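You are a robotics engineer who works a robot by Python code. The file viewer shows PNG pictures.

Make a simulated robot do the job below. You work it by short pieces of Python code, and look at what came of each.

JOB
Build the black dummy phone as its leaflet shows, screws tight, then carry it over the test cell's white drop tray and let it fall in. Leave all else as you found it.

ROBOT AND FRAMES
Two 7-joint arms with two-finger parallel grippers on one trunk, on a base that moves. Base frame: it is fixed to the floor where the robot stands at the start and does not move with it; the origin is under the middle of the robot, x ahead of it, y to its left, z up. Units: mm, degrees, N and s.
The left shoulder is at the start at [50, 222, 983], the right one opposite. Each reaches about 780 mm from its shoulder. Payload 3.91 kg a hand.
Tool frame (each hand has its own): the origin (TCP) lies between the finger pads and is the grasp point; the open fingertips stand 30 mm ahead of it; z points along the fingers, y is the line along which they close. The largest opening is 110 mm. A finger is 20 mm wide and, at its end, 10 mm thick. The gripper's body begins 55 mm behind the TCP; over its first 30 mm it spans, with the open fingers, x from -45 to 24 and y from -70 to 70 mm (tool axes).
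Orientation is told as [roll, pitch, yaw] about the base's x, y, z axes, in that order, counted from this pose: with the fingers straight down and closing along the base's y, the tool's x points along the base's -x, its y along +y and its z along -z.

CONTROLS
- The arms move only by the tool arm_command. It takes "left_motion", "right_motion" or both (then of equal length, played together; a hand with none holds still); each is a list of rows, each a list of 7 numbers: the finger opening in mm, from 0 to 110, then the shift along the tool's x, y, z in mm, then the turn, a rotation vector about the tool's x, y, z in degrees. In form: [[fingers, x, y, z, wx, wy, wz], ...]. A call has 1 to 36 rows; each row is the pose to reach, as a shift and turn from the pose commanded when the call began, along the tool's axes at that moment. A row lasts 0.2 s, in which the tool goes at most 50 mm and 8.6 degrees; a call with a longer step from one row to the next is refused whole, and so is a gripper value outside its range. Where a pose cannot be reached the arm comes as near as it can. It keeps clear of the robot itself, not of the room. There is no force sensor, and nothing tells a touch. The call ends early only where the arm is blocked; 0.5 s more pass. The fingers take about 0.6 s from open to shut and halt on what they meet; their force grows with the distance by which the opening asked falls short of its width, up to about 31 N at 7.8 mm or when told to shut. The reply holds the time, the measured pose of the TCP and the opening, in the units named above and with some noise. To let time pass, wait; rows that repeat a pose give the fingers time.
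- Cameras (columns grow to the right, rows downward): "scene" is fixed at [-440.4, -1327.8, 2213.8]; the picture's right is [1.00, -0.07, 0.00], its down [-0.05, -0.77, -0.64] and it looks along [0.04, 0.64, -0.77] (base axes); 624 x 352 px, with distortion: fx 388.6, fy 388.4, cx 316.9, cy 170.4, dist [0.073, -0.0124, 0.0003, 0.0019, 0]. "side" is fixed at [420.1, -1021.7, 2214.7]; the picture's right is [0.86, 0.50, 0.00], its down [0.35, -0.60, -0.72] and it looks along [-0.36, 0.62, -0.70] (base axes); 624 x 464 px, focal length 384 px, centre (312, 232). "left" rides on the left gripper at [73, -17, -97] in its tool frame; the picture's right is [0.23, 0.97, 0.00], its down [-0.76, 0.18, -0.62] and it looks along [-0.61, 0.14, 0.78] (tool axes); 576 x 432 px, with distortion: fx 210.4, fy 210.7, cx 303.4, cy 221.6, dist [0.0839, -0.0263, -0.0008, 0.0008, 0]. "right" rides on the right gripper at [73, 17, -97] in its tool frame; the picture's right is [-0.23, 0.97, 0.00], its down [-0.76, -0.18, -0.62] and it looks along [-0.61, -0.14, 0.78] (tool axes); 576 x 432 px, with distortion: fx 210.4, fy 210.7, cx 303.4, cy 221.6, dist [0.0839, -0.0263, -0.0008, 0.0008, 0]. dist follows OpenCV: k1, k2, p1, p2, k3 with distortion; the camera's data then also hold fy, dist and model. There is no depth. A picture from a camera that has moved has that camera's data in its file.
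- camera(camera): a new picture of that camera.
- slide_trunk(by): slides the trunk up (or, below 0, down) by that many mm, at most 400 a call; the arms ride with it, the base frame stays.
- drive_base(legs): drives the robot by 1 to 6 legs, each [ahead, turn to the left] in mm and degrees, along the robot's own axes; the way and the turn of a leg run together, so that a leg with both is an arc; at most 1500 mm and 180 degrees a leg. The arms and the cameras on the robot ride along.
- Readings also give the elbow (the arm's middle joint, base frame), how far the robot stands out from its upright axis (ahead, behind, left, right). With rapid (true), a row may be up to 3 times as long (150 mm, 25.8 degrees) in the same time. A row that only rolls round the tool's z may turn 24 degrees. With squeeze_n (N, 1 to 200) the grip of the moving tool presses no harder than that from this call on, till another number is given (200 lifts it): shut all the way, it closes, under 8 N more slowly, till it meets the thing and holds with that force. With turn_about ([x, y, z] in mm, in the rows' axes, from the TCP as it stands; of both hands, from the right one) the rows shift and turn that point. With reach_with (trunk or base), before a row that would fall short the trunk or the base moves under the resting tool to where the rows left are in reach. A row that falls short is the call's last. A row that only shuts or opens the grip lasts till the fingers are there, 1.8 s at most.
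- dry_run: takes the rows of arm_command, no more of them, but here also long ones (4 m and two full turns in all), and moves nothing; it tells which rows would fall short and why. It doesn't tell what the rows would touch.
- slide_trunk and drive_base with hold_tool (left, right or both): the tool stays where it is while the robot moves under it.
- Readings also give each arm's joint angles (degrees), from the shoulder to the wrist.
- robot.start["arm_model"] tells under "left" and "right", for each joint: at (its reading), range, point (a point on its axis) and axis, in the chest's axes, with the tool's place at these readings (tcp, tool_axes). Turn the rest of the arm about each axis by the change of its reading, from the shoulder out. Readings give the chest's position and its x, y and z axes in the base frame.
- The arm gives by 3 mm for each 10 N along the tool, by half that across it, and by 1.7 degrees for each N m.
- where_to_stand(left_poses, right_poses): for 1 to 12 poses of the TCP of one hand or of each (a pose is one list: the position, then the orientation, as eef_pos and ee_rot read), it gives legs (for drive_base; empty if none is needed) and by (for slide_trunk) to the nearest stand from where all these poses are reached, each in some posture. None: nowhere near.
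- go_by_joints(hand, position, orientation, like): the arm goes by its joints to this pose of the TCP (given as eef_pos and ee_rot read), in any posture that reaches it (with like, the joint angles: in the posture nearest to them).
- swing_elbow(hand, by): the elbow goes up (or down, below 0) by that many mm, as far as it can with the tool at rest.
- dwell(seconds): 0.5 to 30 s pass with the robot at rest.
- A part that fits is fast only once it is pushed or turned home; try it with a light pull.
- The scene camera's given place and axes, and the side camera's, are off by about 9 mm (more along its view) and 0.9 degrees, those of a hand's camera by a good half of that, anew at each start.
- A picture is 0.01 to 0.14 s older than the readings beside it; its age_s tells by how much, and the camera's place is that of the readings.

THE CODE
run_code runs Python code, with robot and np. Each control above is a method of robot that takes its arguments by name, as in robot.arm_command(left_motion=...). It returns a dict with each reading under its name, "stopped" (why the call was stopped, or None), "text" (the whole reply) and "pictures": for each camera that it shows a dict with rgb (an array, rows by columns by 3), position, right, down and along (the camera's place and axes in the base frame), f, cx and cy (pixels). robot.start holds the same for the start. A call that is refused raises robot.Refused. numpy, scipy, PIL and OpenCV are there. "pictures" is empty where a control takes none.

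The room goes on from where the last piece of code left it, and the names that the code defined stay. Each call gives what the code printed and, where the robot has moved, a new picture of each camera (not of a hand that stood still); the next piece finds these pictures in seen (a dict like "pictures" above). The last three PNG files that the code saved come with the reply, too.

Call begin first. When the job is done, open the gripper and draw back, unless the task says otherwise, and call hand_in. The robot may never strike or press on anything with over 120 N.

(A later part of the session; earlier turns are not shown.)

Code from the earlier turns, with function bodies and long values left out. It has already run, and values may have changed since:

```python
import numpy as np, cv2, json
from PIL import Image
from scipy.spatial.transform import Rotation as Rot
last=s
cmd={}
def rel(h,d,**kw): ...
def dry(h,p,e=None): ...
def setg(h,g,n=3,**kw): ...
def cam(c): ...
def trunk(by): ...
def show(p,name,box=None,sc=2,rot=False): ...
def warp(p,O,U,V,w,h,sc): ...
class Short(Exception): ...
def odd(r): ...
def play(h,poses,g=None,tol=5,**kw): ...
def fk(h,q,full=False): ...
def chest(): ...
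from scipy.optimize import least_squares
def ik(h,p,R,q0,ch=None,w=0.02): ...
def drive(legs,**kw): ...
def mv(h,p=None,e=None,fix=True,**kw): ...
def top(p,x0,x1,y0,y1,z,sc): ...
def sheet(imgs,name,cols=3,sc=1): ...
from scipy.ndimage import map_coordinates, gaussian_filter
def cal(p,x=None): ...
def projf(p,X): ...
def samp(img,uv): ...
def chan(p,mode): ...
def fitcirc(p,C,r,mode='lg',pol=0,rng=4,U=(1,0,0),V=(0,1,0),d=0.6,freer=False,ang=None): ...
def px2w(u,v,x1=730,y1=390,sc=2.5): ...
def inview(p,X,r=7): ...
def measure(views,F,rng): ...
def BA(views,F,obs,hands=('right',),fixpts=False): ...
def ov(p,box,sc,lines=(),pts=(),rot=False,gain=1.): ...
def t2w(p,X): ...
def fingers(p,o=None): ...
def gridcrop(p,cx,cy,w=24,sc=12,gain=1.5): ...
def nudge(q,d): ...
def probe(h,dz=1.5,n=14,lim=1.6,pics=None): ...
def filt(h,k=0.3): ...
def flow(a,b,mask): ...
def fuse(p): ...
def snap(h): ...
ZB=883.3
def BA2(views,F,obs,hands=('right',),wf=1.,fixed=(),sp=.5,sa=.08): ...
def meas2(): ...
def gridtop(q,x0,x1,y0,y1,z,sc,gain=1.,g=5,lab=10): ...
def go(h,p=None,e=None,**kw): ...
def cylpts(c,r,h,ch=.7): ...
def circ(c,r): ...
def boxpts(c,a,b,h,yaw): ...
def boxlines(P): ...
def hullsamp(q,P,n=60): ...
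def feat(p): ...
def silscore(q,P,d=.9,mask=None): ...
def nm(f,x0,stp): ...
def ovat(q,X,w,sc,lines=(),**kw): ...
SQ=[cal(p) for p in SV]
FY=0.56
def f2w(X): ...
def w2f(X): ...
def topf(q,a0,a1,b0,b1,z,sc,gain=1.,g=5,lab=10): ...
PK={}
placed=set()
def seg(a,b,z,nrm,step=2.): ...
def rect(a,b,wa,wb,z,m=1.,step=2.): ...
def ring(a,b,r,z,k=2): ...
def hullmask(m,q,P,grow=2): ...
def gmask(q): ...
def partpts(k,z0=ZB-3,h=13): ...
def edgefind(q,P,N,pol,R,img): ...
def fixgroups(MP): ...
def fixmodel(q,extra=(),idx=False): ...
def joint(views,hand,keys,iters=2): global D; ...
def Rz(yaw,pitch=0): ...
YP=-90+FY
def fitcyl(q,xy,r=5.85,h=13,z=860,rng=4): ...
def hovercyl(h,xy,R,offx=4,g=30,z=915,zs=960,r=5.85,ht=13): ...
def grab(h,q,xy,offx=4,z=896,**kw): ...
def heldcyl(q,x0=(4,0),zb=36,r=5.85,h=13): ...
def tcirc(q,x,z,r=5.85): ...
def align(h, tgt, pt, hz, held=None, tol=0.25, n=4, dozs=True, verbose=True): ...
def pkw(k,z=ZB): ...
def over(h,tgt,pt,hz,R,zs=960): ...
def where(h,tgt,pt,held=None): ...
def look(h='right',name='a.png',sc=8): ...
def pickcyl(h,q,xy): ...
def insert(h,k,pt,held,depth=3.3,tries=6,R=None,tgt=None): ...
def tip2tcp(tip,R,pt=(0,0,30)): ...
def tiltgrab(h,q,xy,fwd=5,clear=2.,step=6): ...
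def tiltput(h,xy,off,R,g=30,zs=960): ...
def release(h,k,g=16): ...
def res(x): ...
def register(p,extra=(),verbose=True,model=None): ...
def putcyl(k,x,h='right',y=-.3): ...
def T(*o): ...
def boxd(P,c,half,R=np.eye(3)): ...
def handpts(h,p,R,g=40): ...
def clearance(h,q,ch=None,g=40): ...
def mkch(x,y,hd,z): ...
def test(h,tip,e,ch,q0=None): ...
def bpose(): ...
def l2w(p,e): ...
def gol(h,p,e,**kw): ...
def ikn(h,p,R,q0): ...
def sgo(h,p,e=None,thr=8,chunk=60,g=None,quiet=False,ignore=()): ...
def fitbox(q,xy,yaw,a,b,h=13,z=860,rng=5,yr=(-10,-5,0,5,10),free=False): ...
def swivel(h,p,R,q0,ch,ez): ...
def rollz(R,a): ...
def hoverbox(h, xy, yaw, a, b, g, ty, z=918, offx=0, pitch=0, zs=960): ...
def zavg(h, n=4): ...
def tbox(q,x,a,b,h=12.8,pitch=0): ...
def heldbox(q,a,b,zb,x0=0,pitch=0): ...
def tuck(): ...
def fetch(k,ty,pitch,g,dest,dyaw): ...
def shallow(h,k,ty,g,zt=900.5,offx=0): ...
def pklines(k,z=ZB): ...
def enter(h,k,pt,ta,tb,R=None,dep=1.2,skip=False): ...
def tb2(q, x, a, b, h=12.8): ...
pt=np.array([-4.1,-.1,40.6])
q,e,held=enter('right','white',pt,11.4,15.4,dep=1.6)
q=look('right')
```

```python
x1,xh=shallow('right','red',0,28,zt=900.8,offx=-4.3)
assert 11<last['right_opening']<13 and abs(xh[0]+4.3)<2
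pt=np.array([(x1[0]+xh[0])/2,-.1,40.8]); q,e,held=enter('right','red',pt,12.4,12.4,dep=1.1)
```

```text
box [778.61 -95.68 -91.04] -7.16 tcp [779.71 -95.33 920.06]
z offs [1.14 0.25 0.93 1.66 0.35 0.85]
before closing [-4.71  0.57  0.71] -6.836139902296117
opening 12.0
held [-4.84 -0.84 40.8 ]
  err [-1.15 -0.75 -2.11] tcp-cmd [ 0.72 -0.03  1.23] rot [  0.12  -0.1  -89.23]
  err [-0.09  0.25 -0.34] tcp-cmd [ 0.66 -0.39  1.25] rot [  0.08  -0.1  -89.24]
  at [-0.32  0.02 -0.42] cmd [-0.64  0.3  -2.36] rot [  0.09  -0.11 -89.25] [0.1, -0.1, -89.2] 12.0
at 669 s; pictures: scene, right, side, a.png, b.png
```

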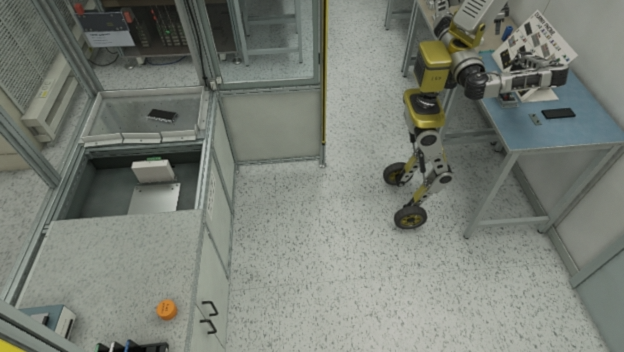

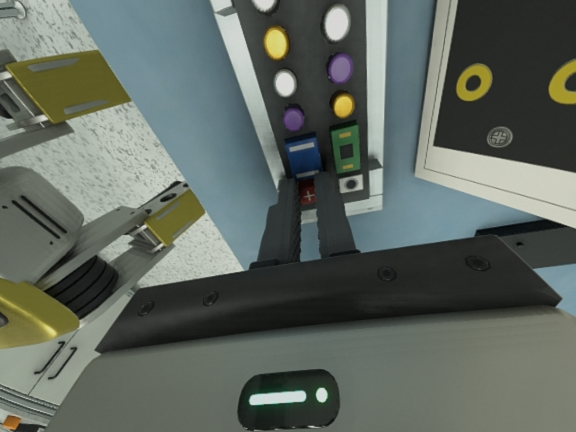

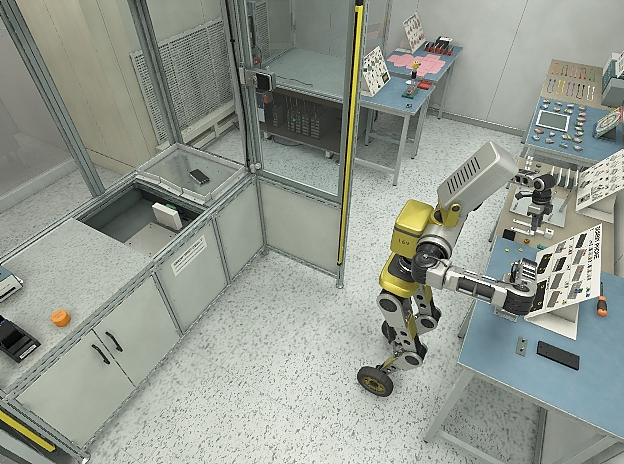

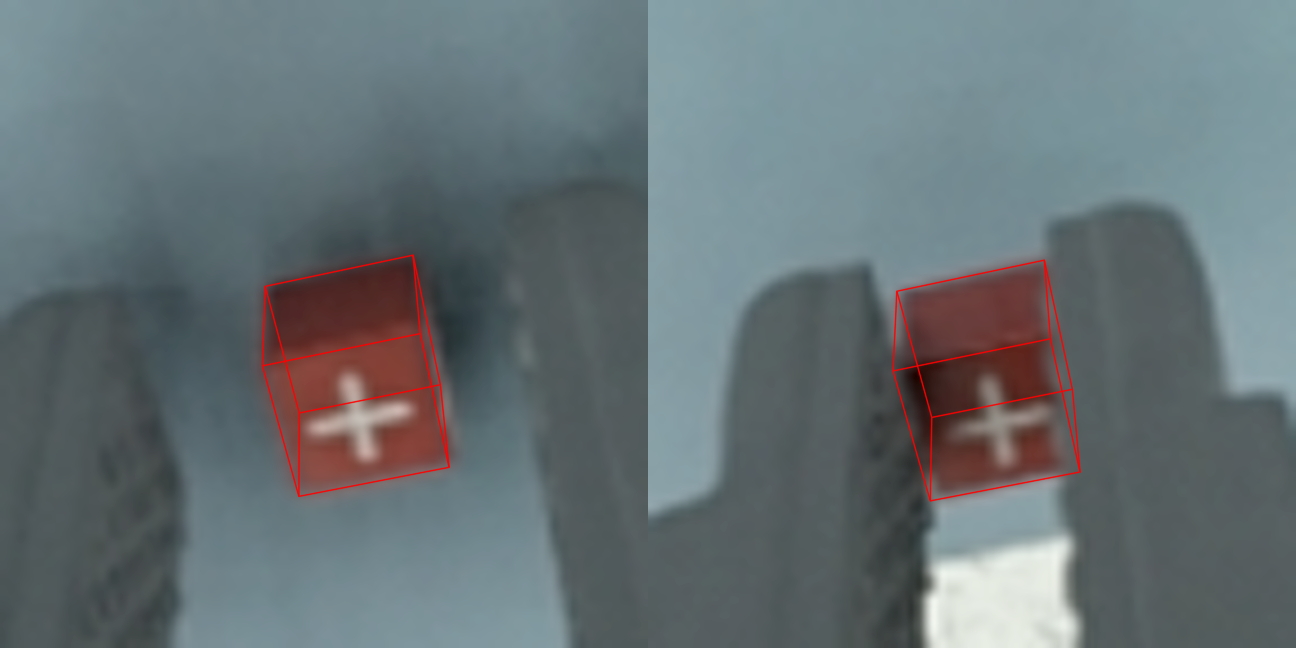

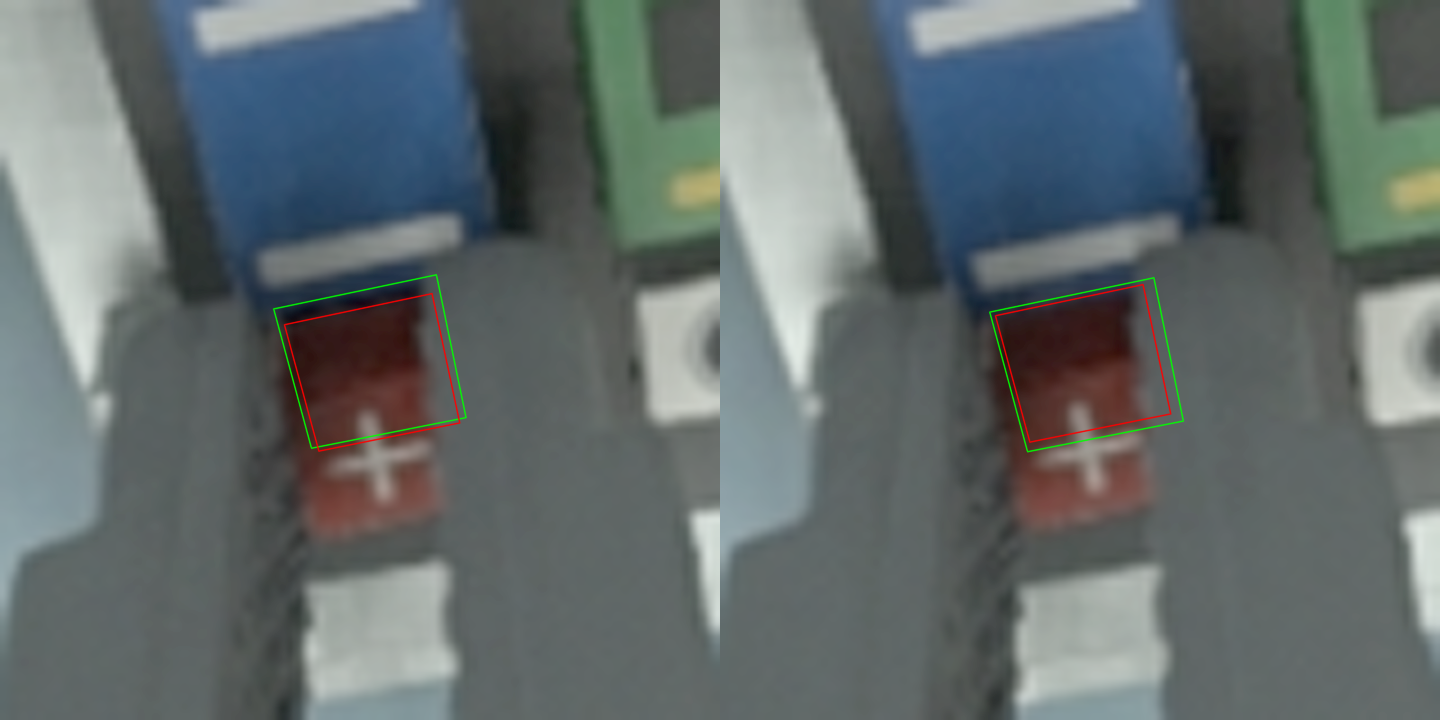

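```python
rel('right',[.1,0,.7]); q,e=where('right',pkw('red'),pt,held)
release('right','red',15.6); go('right',[*f2w([0,-50,0])[:2],950],g=100); q=look('right')
go('right',[640,236,960],Rz(0,-15)); go('right',[600,222,945],Rz(0,-22)); qa=register(snap('right'))
L=[(circ(pkw(k,ZB+10),5.85),(0,255,0)) if len(PK[k])==3 else (partpts(k)[[4,5,6,7,4]],(0,255,0)) for k in placed]
uv=projf(qa,boxpts(f2w([0,0,883]),70,150,12,FY)); b=(*uv.min(0),*uv.max(0))
sheet([ov(qa,b,7,gain=1.6,rot=True),ov(qa,b,7,L,gain=1.6,rot=True)],'b.png',1)
```

```text
at [-0.38  0.04  0.36] cmd [-0.54  0.3  -1.66] rot [  0.05  -0.12 -89.23] [0.1, -0.1, -89.2] 12.0
reg [-0.4  -0.04 -0.72 -0.01  0.02 -0.01 -0.27  0.19] n 151 mad 0.15 tcp [601.21 222.35 946.05]
at 676 s; pictures: scene, right, side, a.png, b.png
```

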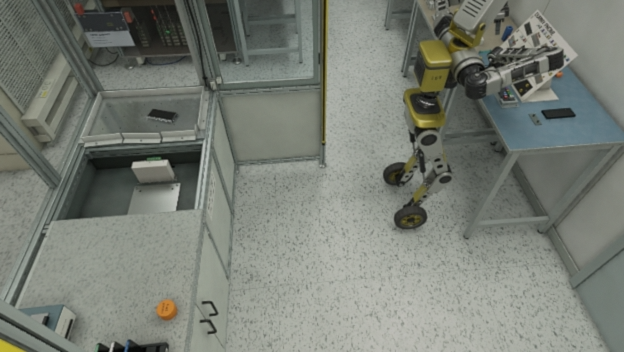

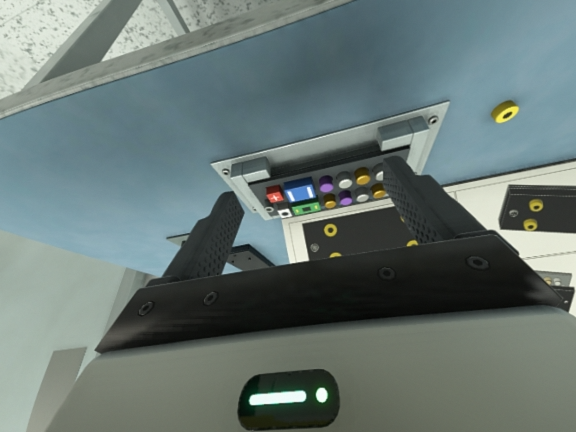

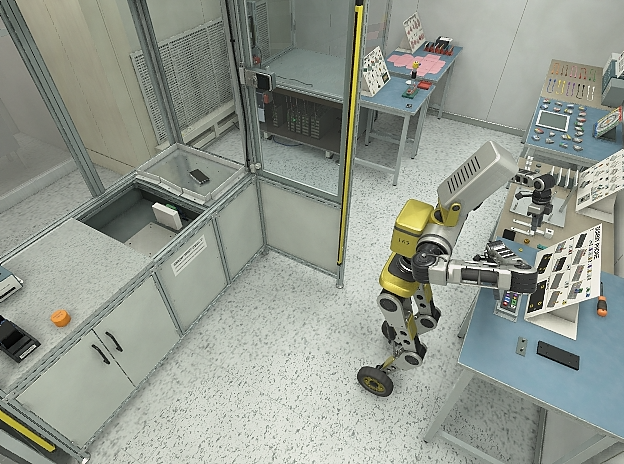

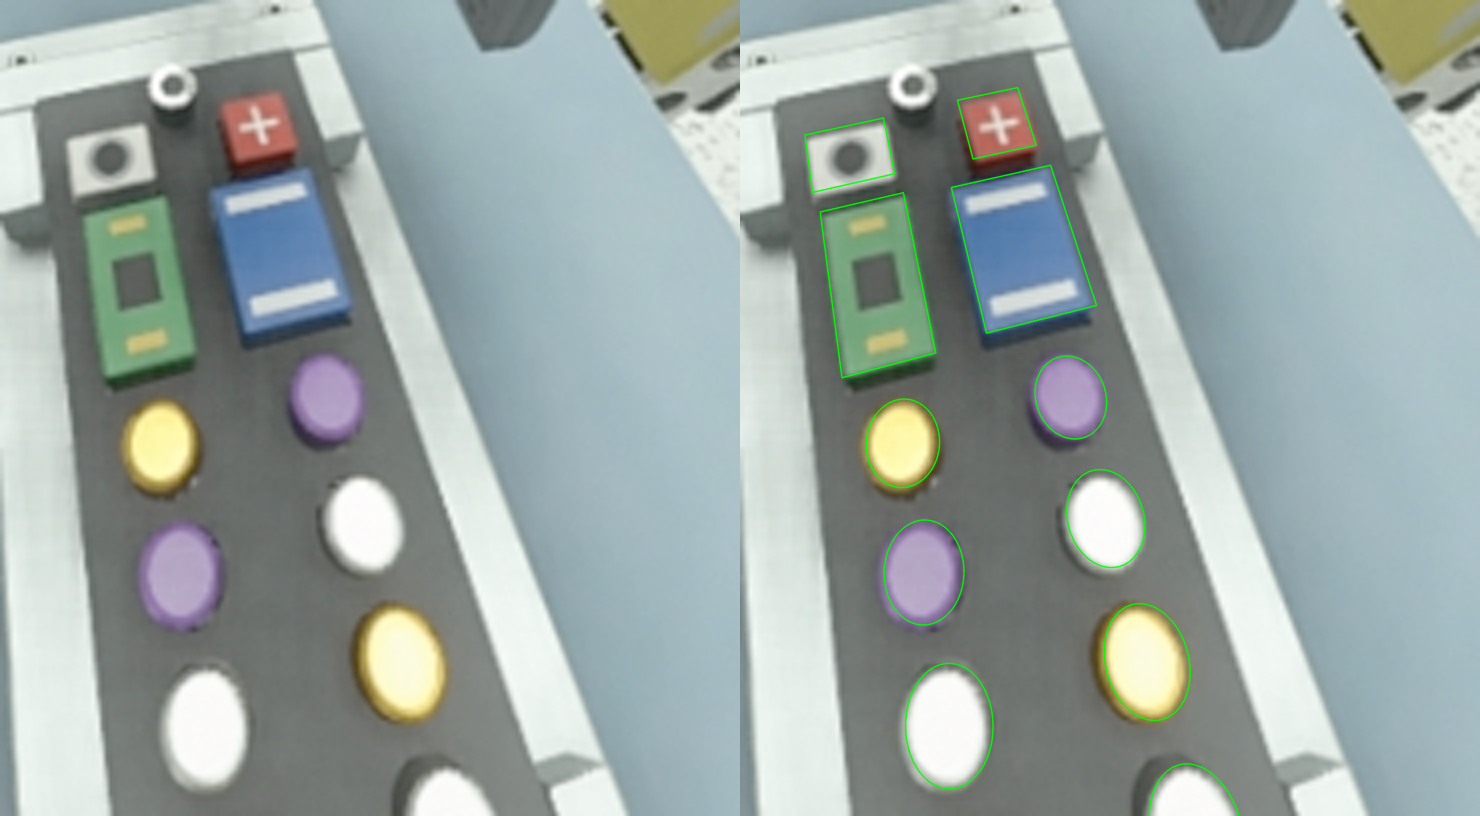

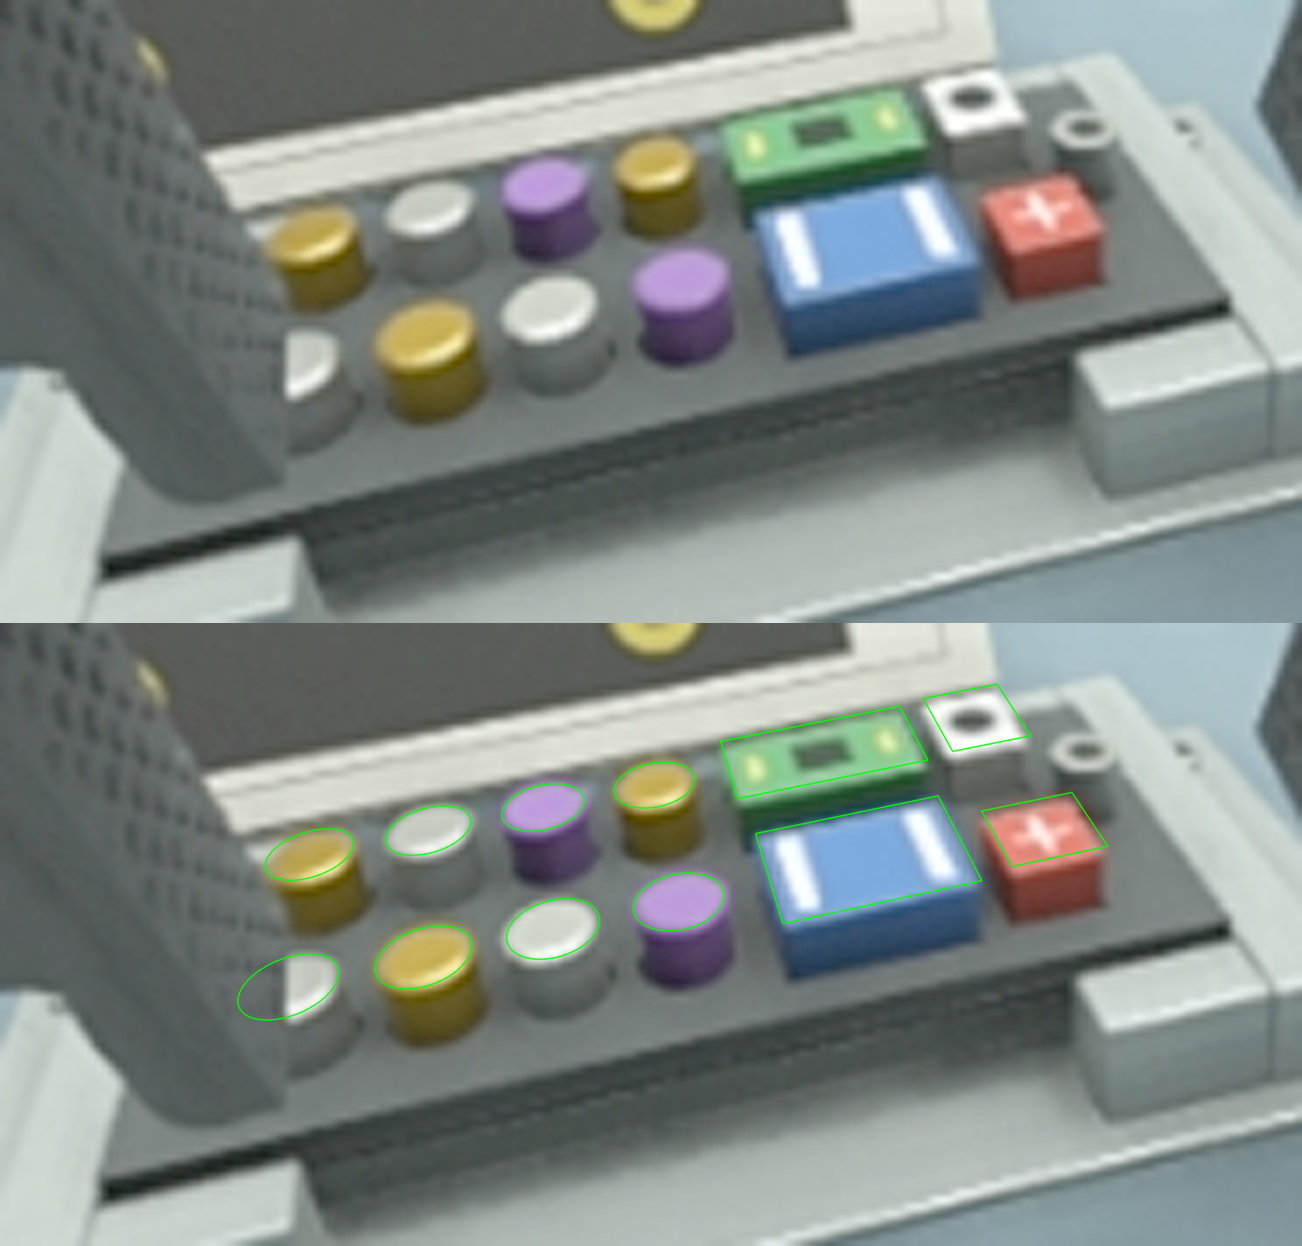

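```python
go('right',[640,150,980],Rz(0,-10)); CV=[]
for P,E in (([790,60,945],Rz(0,-10)),([855,58,945],Rz(0,0)),([870,45,965],Rz(-45,-5)),([800,20,935],Rz(-80,0))):
    sgo('right',P,E,g=100); CV.append(snap('right'))
CQ=[cal(p) for p in CV]
def covf(x): return -sum(silscore(q,boxpts([x[0],x[1],860],x[3],x[4],x[5],x[2]),mask=gmask(q)) for q in CQ+[SQ[4]])
xc,f=nm(covf,[866,61,1,140,58,13],1.); print(xc,f)
sheet([gridtop(q,780,950,15,110,860+xc[5],4.5,1.8,10,20) for q in CQ],'a.png',4)
sheet([ov(q,(100,0,500,260),2.2,boxlines(boxpts([*xc[:2],860],*xc[3:6],xc[2])),gain=1.6) for q in CQ],'b.png',2)
```

```text
[789.97  59.34 945.18] [ 101.5   25.1 -115.    88.   -87.5   65.7 -117.7] [(37, 'hand', 'panel'), (77, 'wrist', 'panel'), (83, 'hand', 'table')] [ 599.32 -164.54 1223.71]
[854.85  57.73 944.55] [  94.1   12.4 -109.8   52.2  -74.8   77.8 -142.3] [(39, 'hand', 'panel'), (61, 'fore', 'panel'), (66, 'wrist', 'panel')] [ 620.22 -100.41 1191.03]
[870.09  45.12 965.27] [  97.4   11.7 -112.6   51.9  -76.1   77.7  -96.8] [(20, 'hand', 'panel'), (62, 'fore', 'panel'), (68, 'wrist', 'panel')] [ 619.47  -97.15 1207.01]
[800.21  19.76 935.21] [ 100.7   25.3 -117.7   77.1  -74.6   70.3  -53.1] [(45, 'hand', 'panel'), (76, 'hand', 'table'), (105, 'wrist', 'panel')] [ 599.56 -165.79 1218.86]
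[868.78  62.46   1.47 140.6   57.87  12.69] -22.5687620364104
at 688 s; pictures: scene, right, side, a.png, b.png
```

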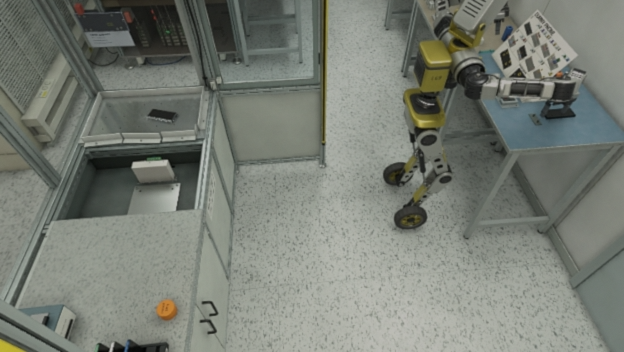

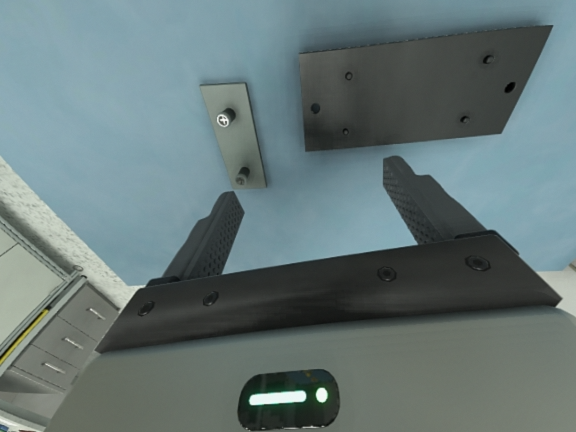

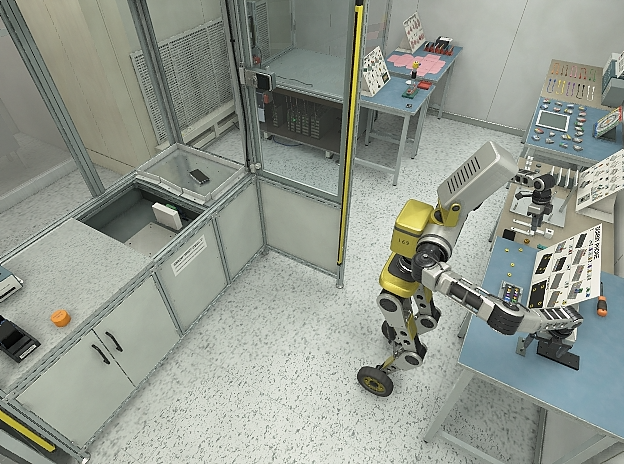

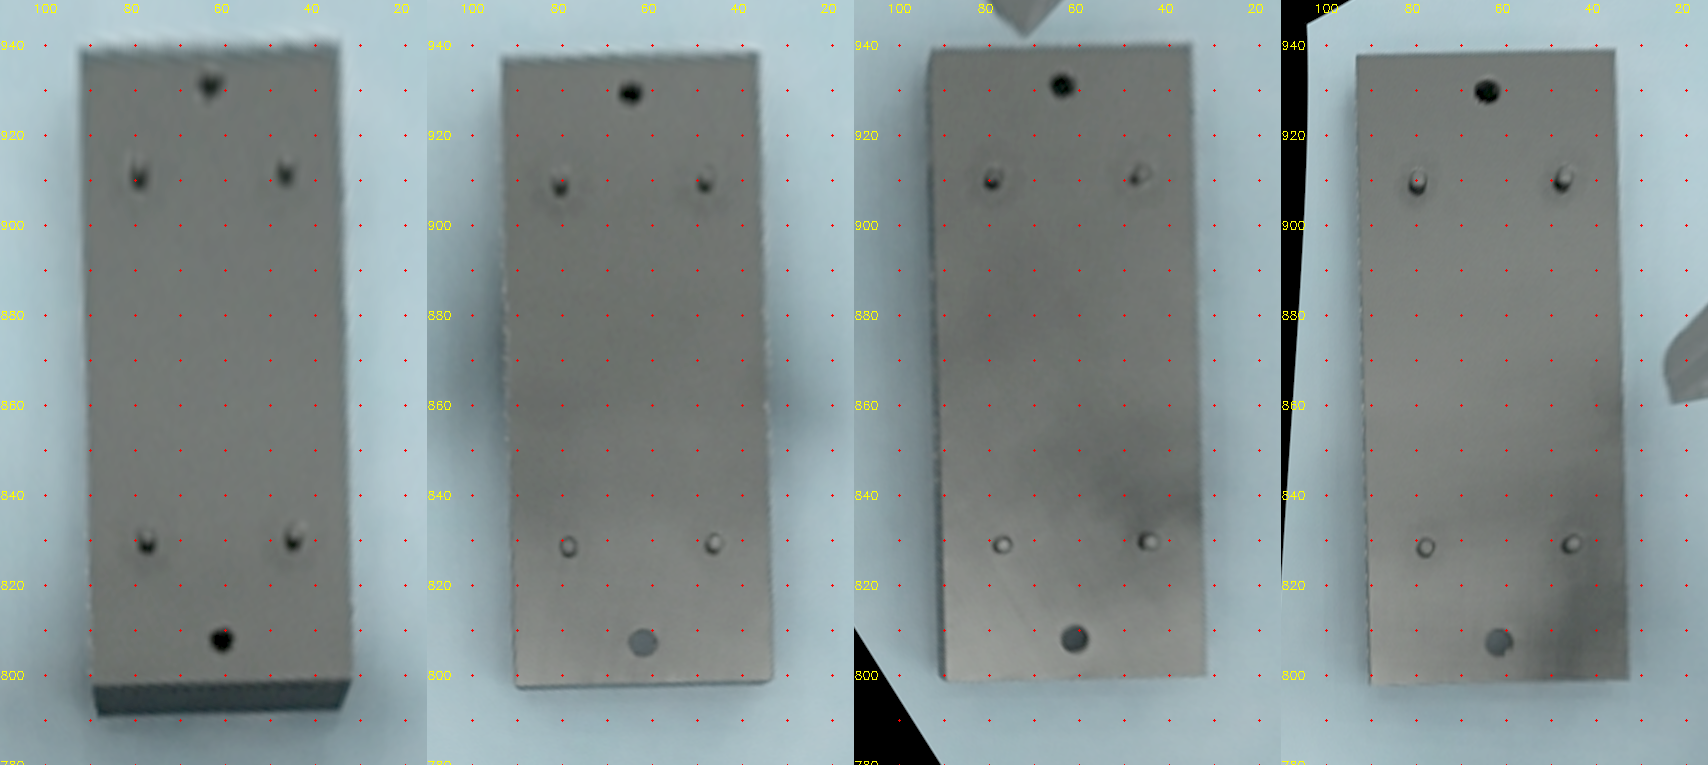

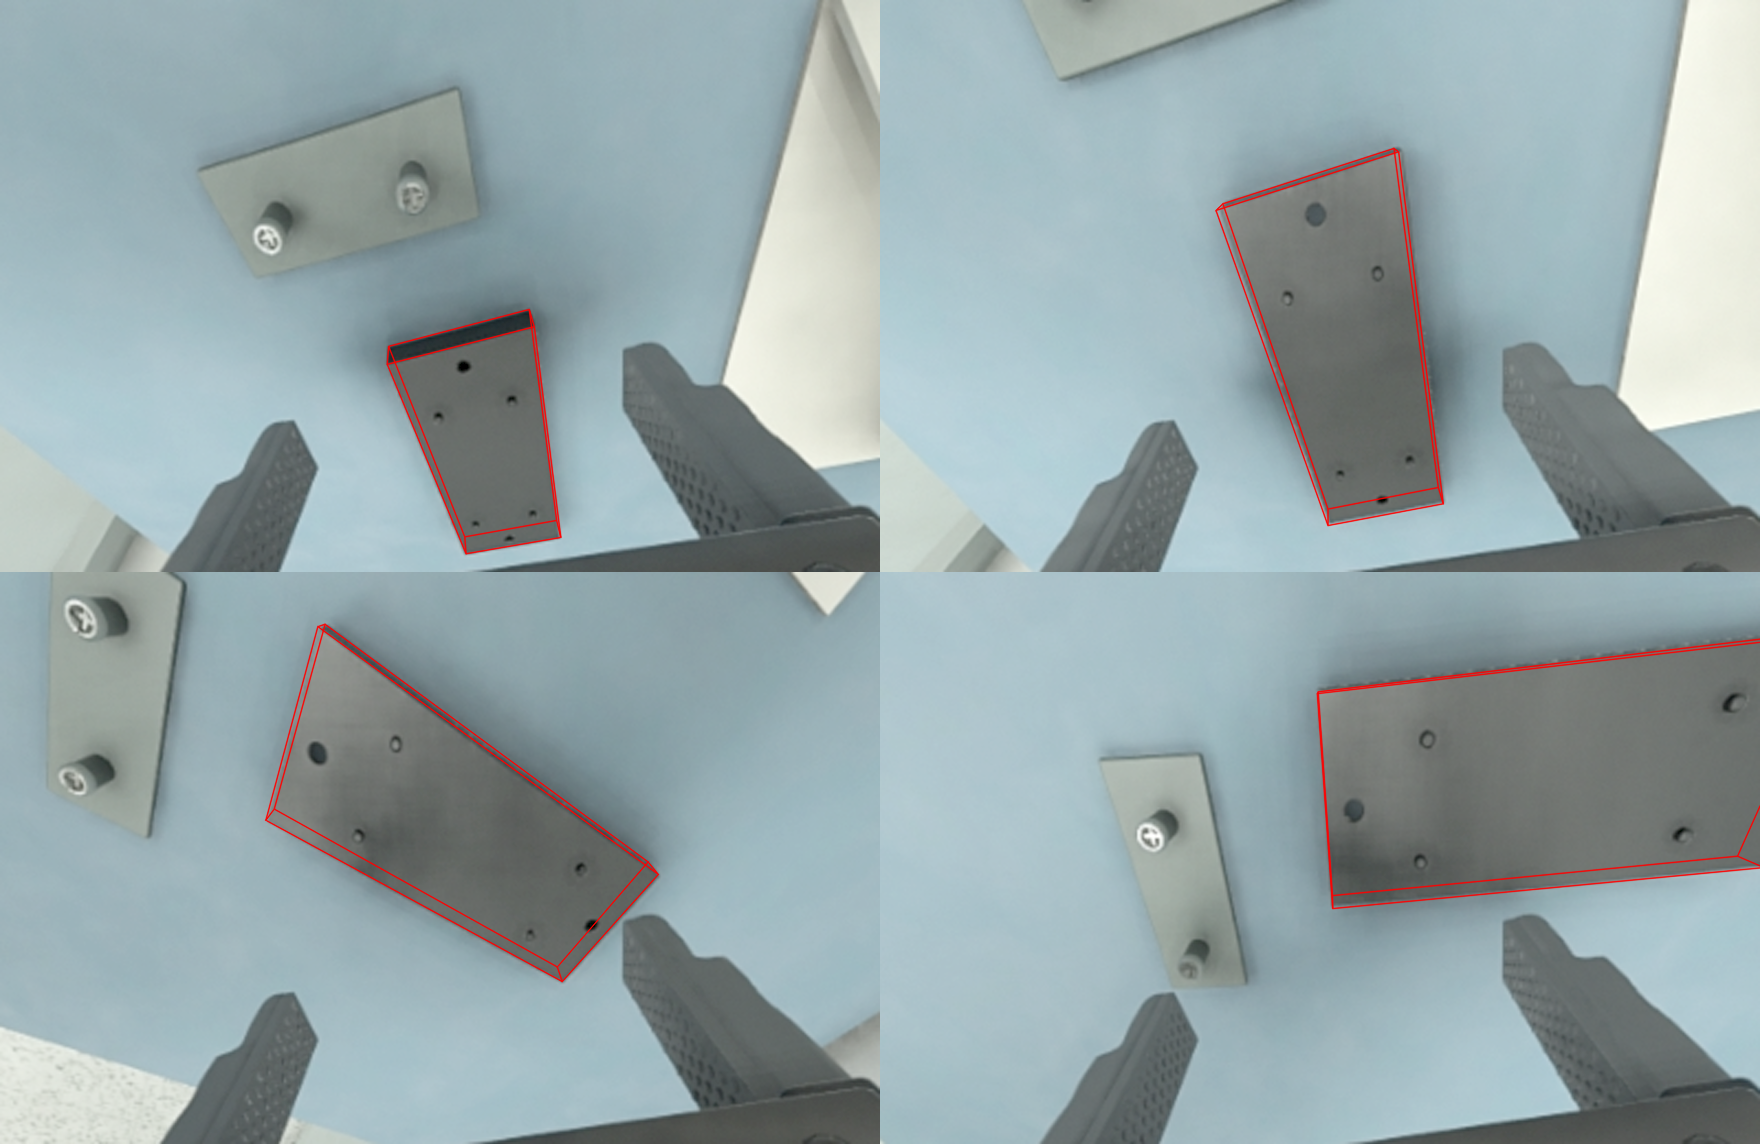

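```python
Rc_=Rz(xc[2])
sgo('right',[840,45,945],Rc_,g=78,quiet=1); sgo('right',[xc[0],xc[1],915],Rc_)
q=cal(snap('right')); x,f=nm(lambda x:-silscore(q,boxpts([x[0],x[1],860],140.3,57.9,12.7,x[2]),mask=gmask(q)),xc[:3],.7); print(x,f,q['tcp'][0])
d=x[:2]-q['tcp'][0][:2]; rel('right',[*d,-8],step=6); rel('right',[0,0,893.5-cmd['right'][0][2]],step=5)
setg('right',0,2); print(last['right_opening']); p=snap('right'); print(p['tcp'][0],clearance('right',last['right_joint angles'],g=58)[0])
rel('right',[0,0,30],step=8); sgo('right',[790,30,960],Rc_); q=cal(snap('right'))
def tcov(q,x,h=12.7):
    P=boxpts([0,0,-h],140.3,57.9,h,0)@Rot.from_euler('zy',[x[3],x[4]],degrees=True).as_matrix().T; return t2w(q,P+np.array(x[:3]))
xv,f=nm(lambda x:-silscore(q,tcov(q,[x[0],x[1],33.5,x[2],0]),mask=gmask(q)),[0,0,0],.6); print(xv,f)
xv5,f=nm(lambda x:-silscore(q,tcov(q,x),mask=gmask(q)),[xv[0],xv[1],33.5,xv[2],0],.6); print(xv5,f)
Image.fromarray(ov(q,(190,30,420,270),5,boxlines(tcov(q,[xv[0],xv[1],33.5,xv[2],0]))+[t2w(q,circ([xv[0]+61,xv[1],20.8],3.1))],gain=1.6)).save('a.png')
```

```text
[869.11  62.77 914.52] [  88.6    7.  -108.6   41.   -76.4   76.9 -148.8] [(37, 'hand', 'panel'), (53, 'fore', 'panel'), (54, 'hand', 'table')] [ 623.48  -73.33 1165.5 ]
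[868.68  63.6    1.57] -4.403561506474006 [869.95  64.1  913.79]
57.2
[867.84  61.67 892.42] [(33, 'hand', 'table'), (42, 'hand', 'panel'), (55, 'fore', 'panel')]
[789.64  30.63 960.27] [ 101.    26.9 -111.4   81.3  -77.6   75.5 -130. ] [(64, 'hand', 'panel'), (99, 'hand', 'table'), (100, 'wrist', 'panel')] [ 596.12 -174.35 1216.75]
[ 0.31 -0.12  0.45] -3.6253509023483534
[-1.07 -0.2  33.74  0.5   0.62] -4.254702934533686
at 700 s; pictures: scene, right, side, a.png
```

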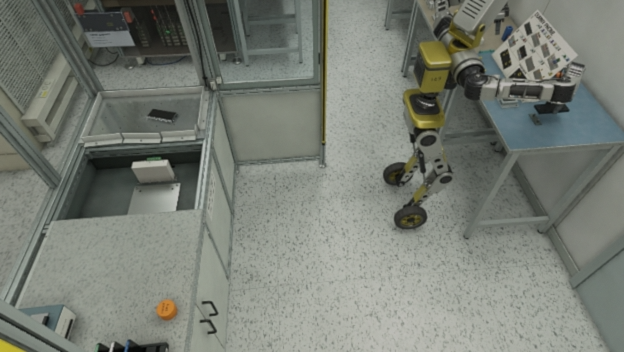

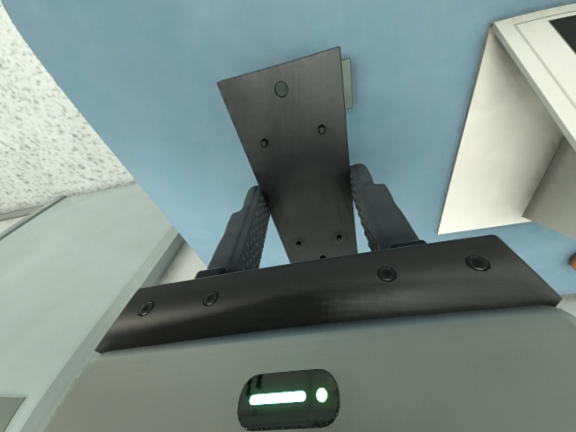

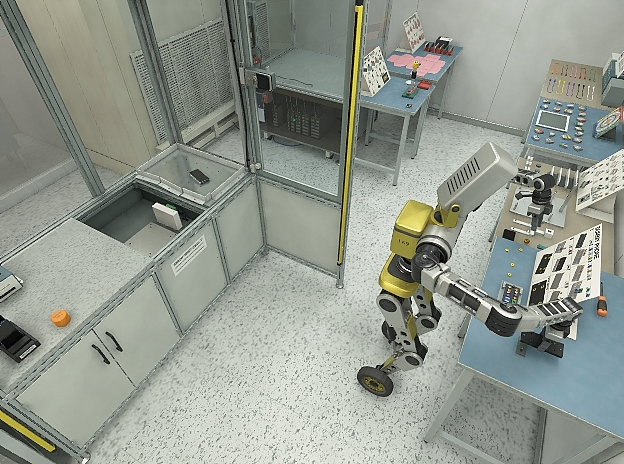

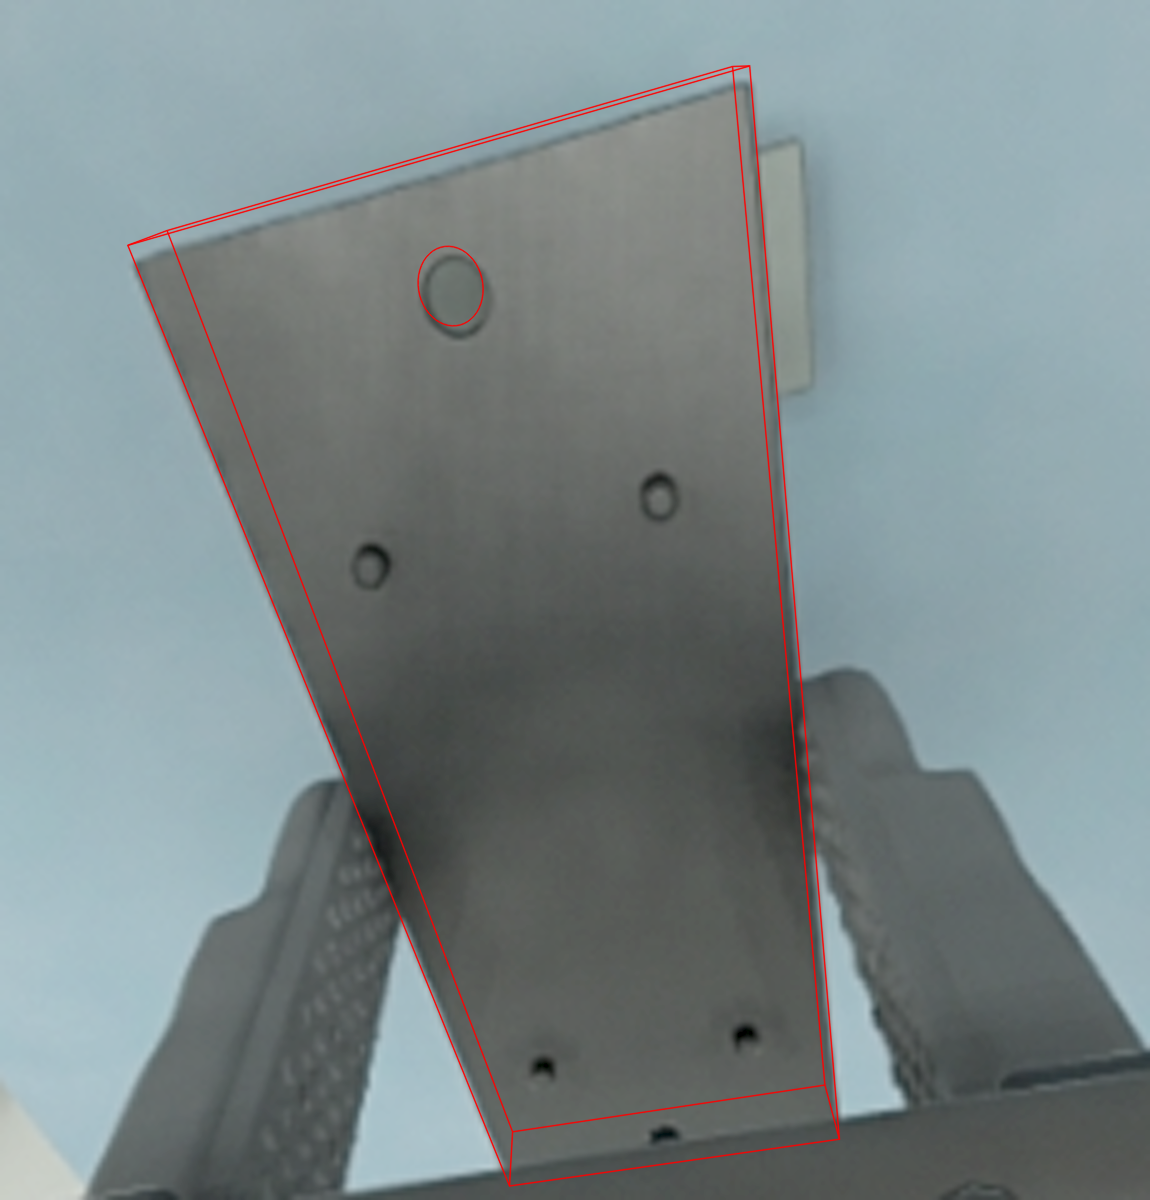

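```python
def covedges(x,h=12.7):
    P,N=rect(0,0,140.3,57.9,-h,3,2.); L=[(P,N,0)]
    for s_ in(61,): L.append((*ring(s_,0,3.1,-h,2),0))
    P=np.vstack([l[0] for l in L]);N=np.vstack([l[1] for l in L]); R=Rot.from_euler('zyx',x[3:6],degrees=True).as_matrix(); return P@R.T+x[:3],N@R.T
def fitcover(q,x):
    img=gaussian_filter(q['rgb'].astype(float).mean(2),.5); m=gmask(q); x0=np.array(x,float)
    for R in(3,2,1.5):
        P,N=covedges(x); Pw=t2w(q,P); uv=projf(q,Pw); ok=m[np.int32(uv[:,1]),np.int32(uv[:,0])]==0
        e,n,c=edgefind(q,Pw,N@q['tcp'][1].T,np.zeros(len(P)),R,img); c=c*ok
        o=least_squares(lambda x:np.r_[((projf(q,t2w(q,covedges(x)[0]))-e)*n).sum(1)*c/.4,(x[2]-33)/.6,x[4]/.3,x[5]/.2],x,loss='soft_l1'); x=o.x
    return x
xv=fitcover(q,np.r_[xv5,0]); print(xv)
sgo('right',[700,60,970],Rz(-30),quiet=1); sgo('right',[650,130,970],Rz(YP),quiet=1)
heldc=boxpts([xv[0],xv[1],xv[2]-12.7],141,59,12.7,0)
p=snap('right'); q=register(p,[t2w(cal(p),heldc)]); print(fitcover(cal(p),xv))
Image.fromarray(ov(q,(150,0,450,270),4,[t2w(q,covedges(xv)[0][-24:])],pts=q['P'],gain=1.6)).save('a.png')
```

```text
[-0.38  0.   32.66  0.39  0.31  0.04]
reg [-0.27 -0.2   0.14 -0.01  0.01 -0.   -0.31  0.1 ] n 41 mad 0.23 tcp [647.48 129.42 969.49]
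[-0.74 -0.06 32.38  0.4  -0.13 -0.08]
at 706 s; pictures: scene, right, side, a.png
```

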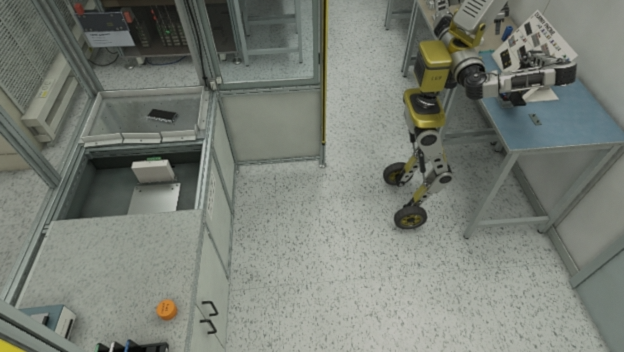

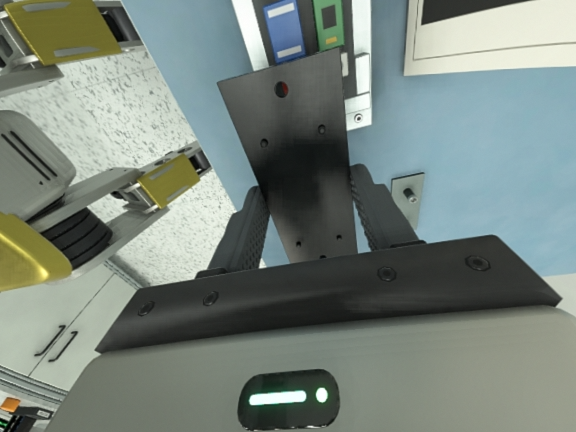

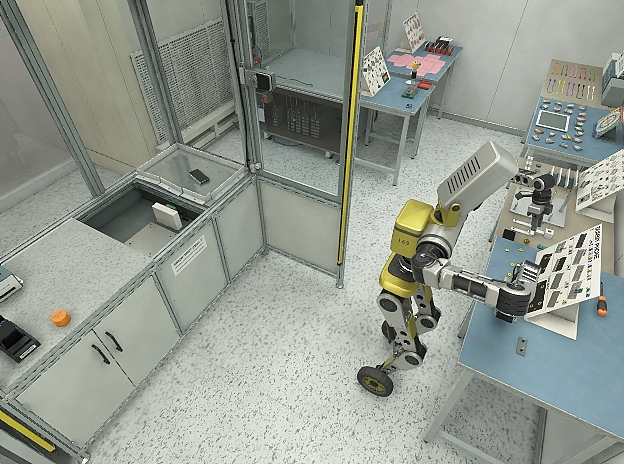

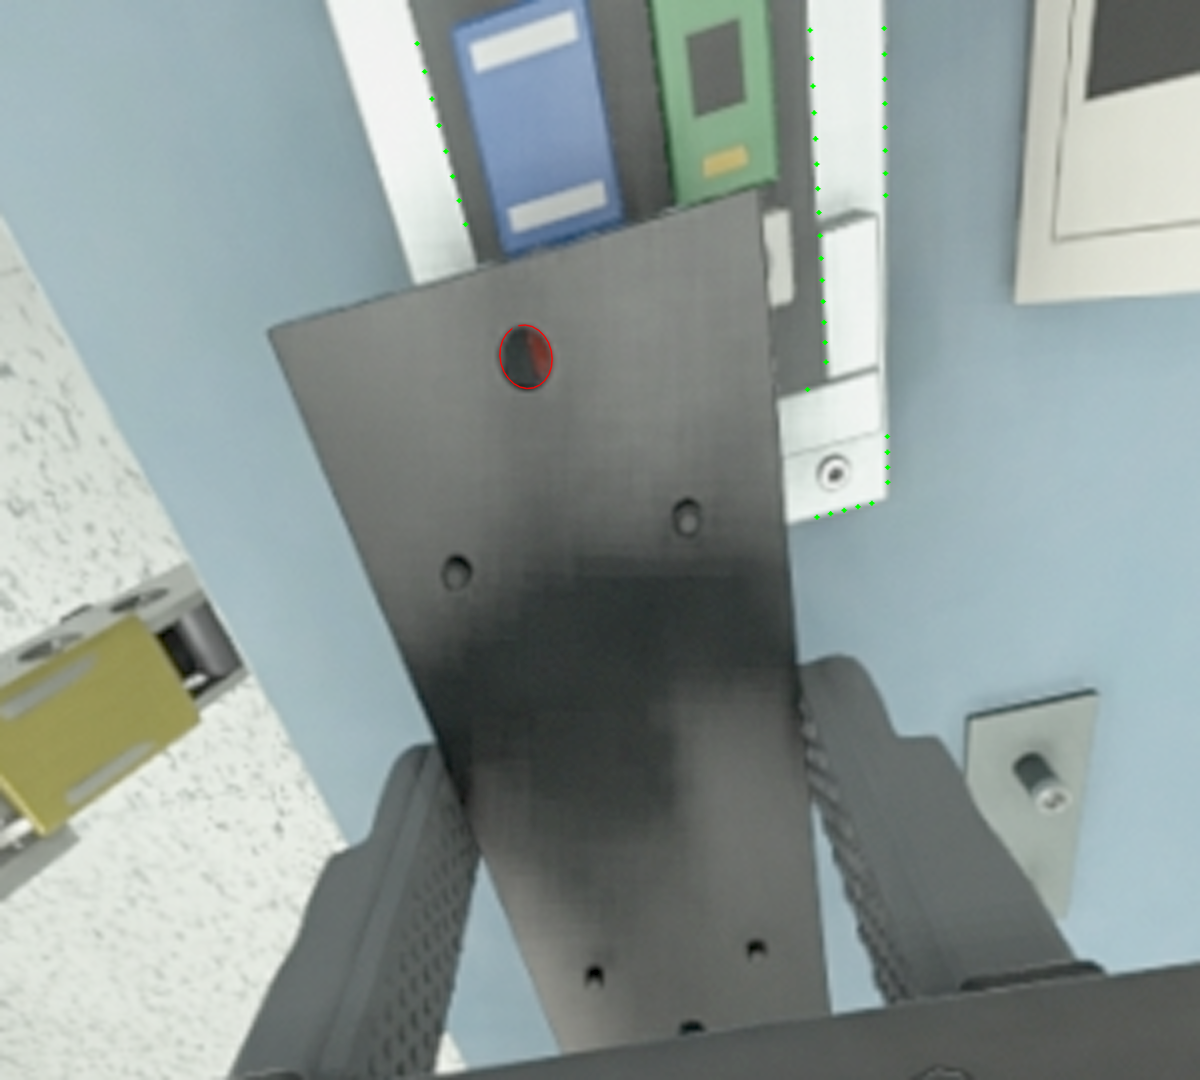

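```python
ptc=np.array([-.55,0,32.5]); heldc=boxpts([ptc[0],0,ptc[2]-12.7],141,59,12.7,0); Tc=f2w([0,0,ZB])
over('right',Tc,ptc,13,Rz(YP+.4),zs=965)
q1,e=align('right',Tc,ptc,13,heldc,.3,4)
rel('right',[0,0,-6],step=3); q2,e=where('right',Tc,ptc,heldc)
def covim(q): return ov(q,(170,10,420,270),3.2,[(circ(f2w([0,61,893.7]),2.45),(0,255,0)),(f2w(boxpts([0,0,ZB],58,140,0,0))[[0,1,2,3,0]],(0,255,0)),t2w(q,boxpts(ptc,140,58,0,.4))[[0,1,2,3,0]]],pts=q['P'],gain=1.6)
sheet([covim(q1),covim(q2)],'a.png',2)
```

```text
err [ 1.96 -0.02 -0.19] tcp-cmd [-1.43 -0.34  0.19] rot [ -0.24   0.15 -88.93]
  err [-0.4   0.11  0.3 ] tcp-cmd [-0.7  -0.42 -0.14] rot [ -0.32   0.09 -88.9 ]
  err [-0.26  0.08  0.35] tcp-cmd [-0.5  -0.48 -0.44] rot [ -0.31   0.09 -88.91]
  at [ 0.4  -0.21  7.42] cmd [0.84 0.39 7.09] rot [ -0.34   0.08 -88.92] [-0.3, 0.1, -88.9] 57.2
at 710 s; pictures: scene, right, side, a.png
```

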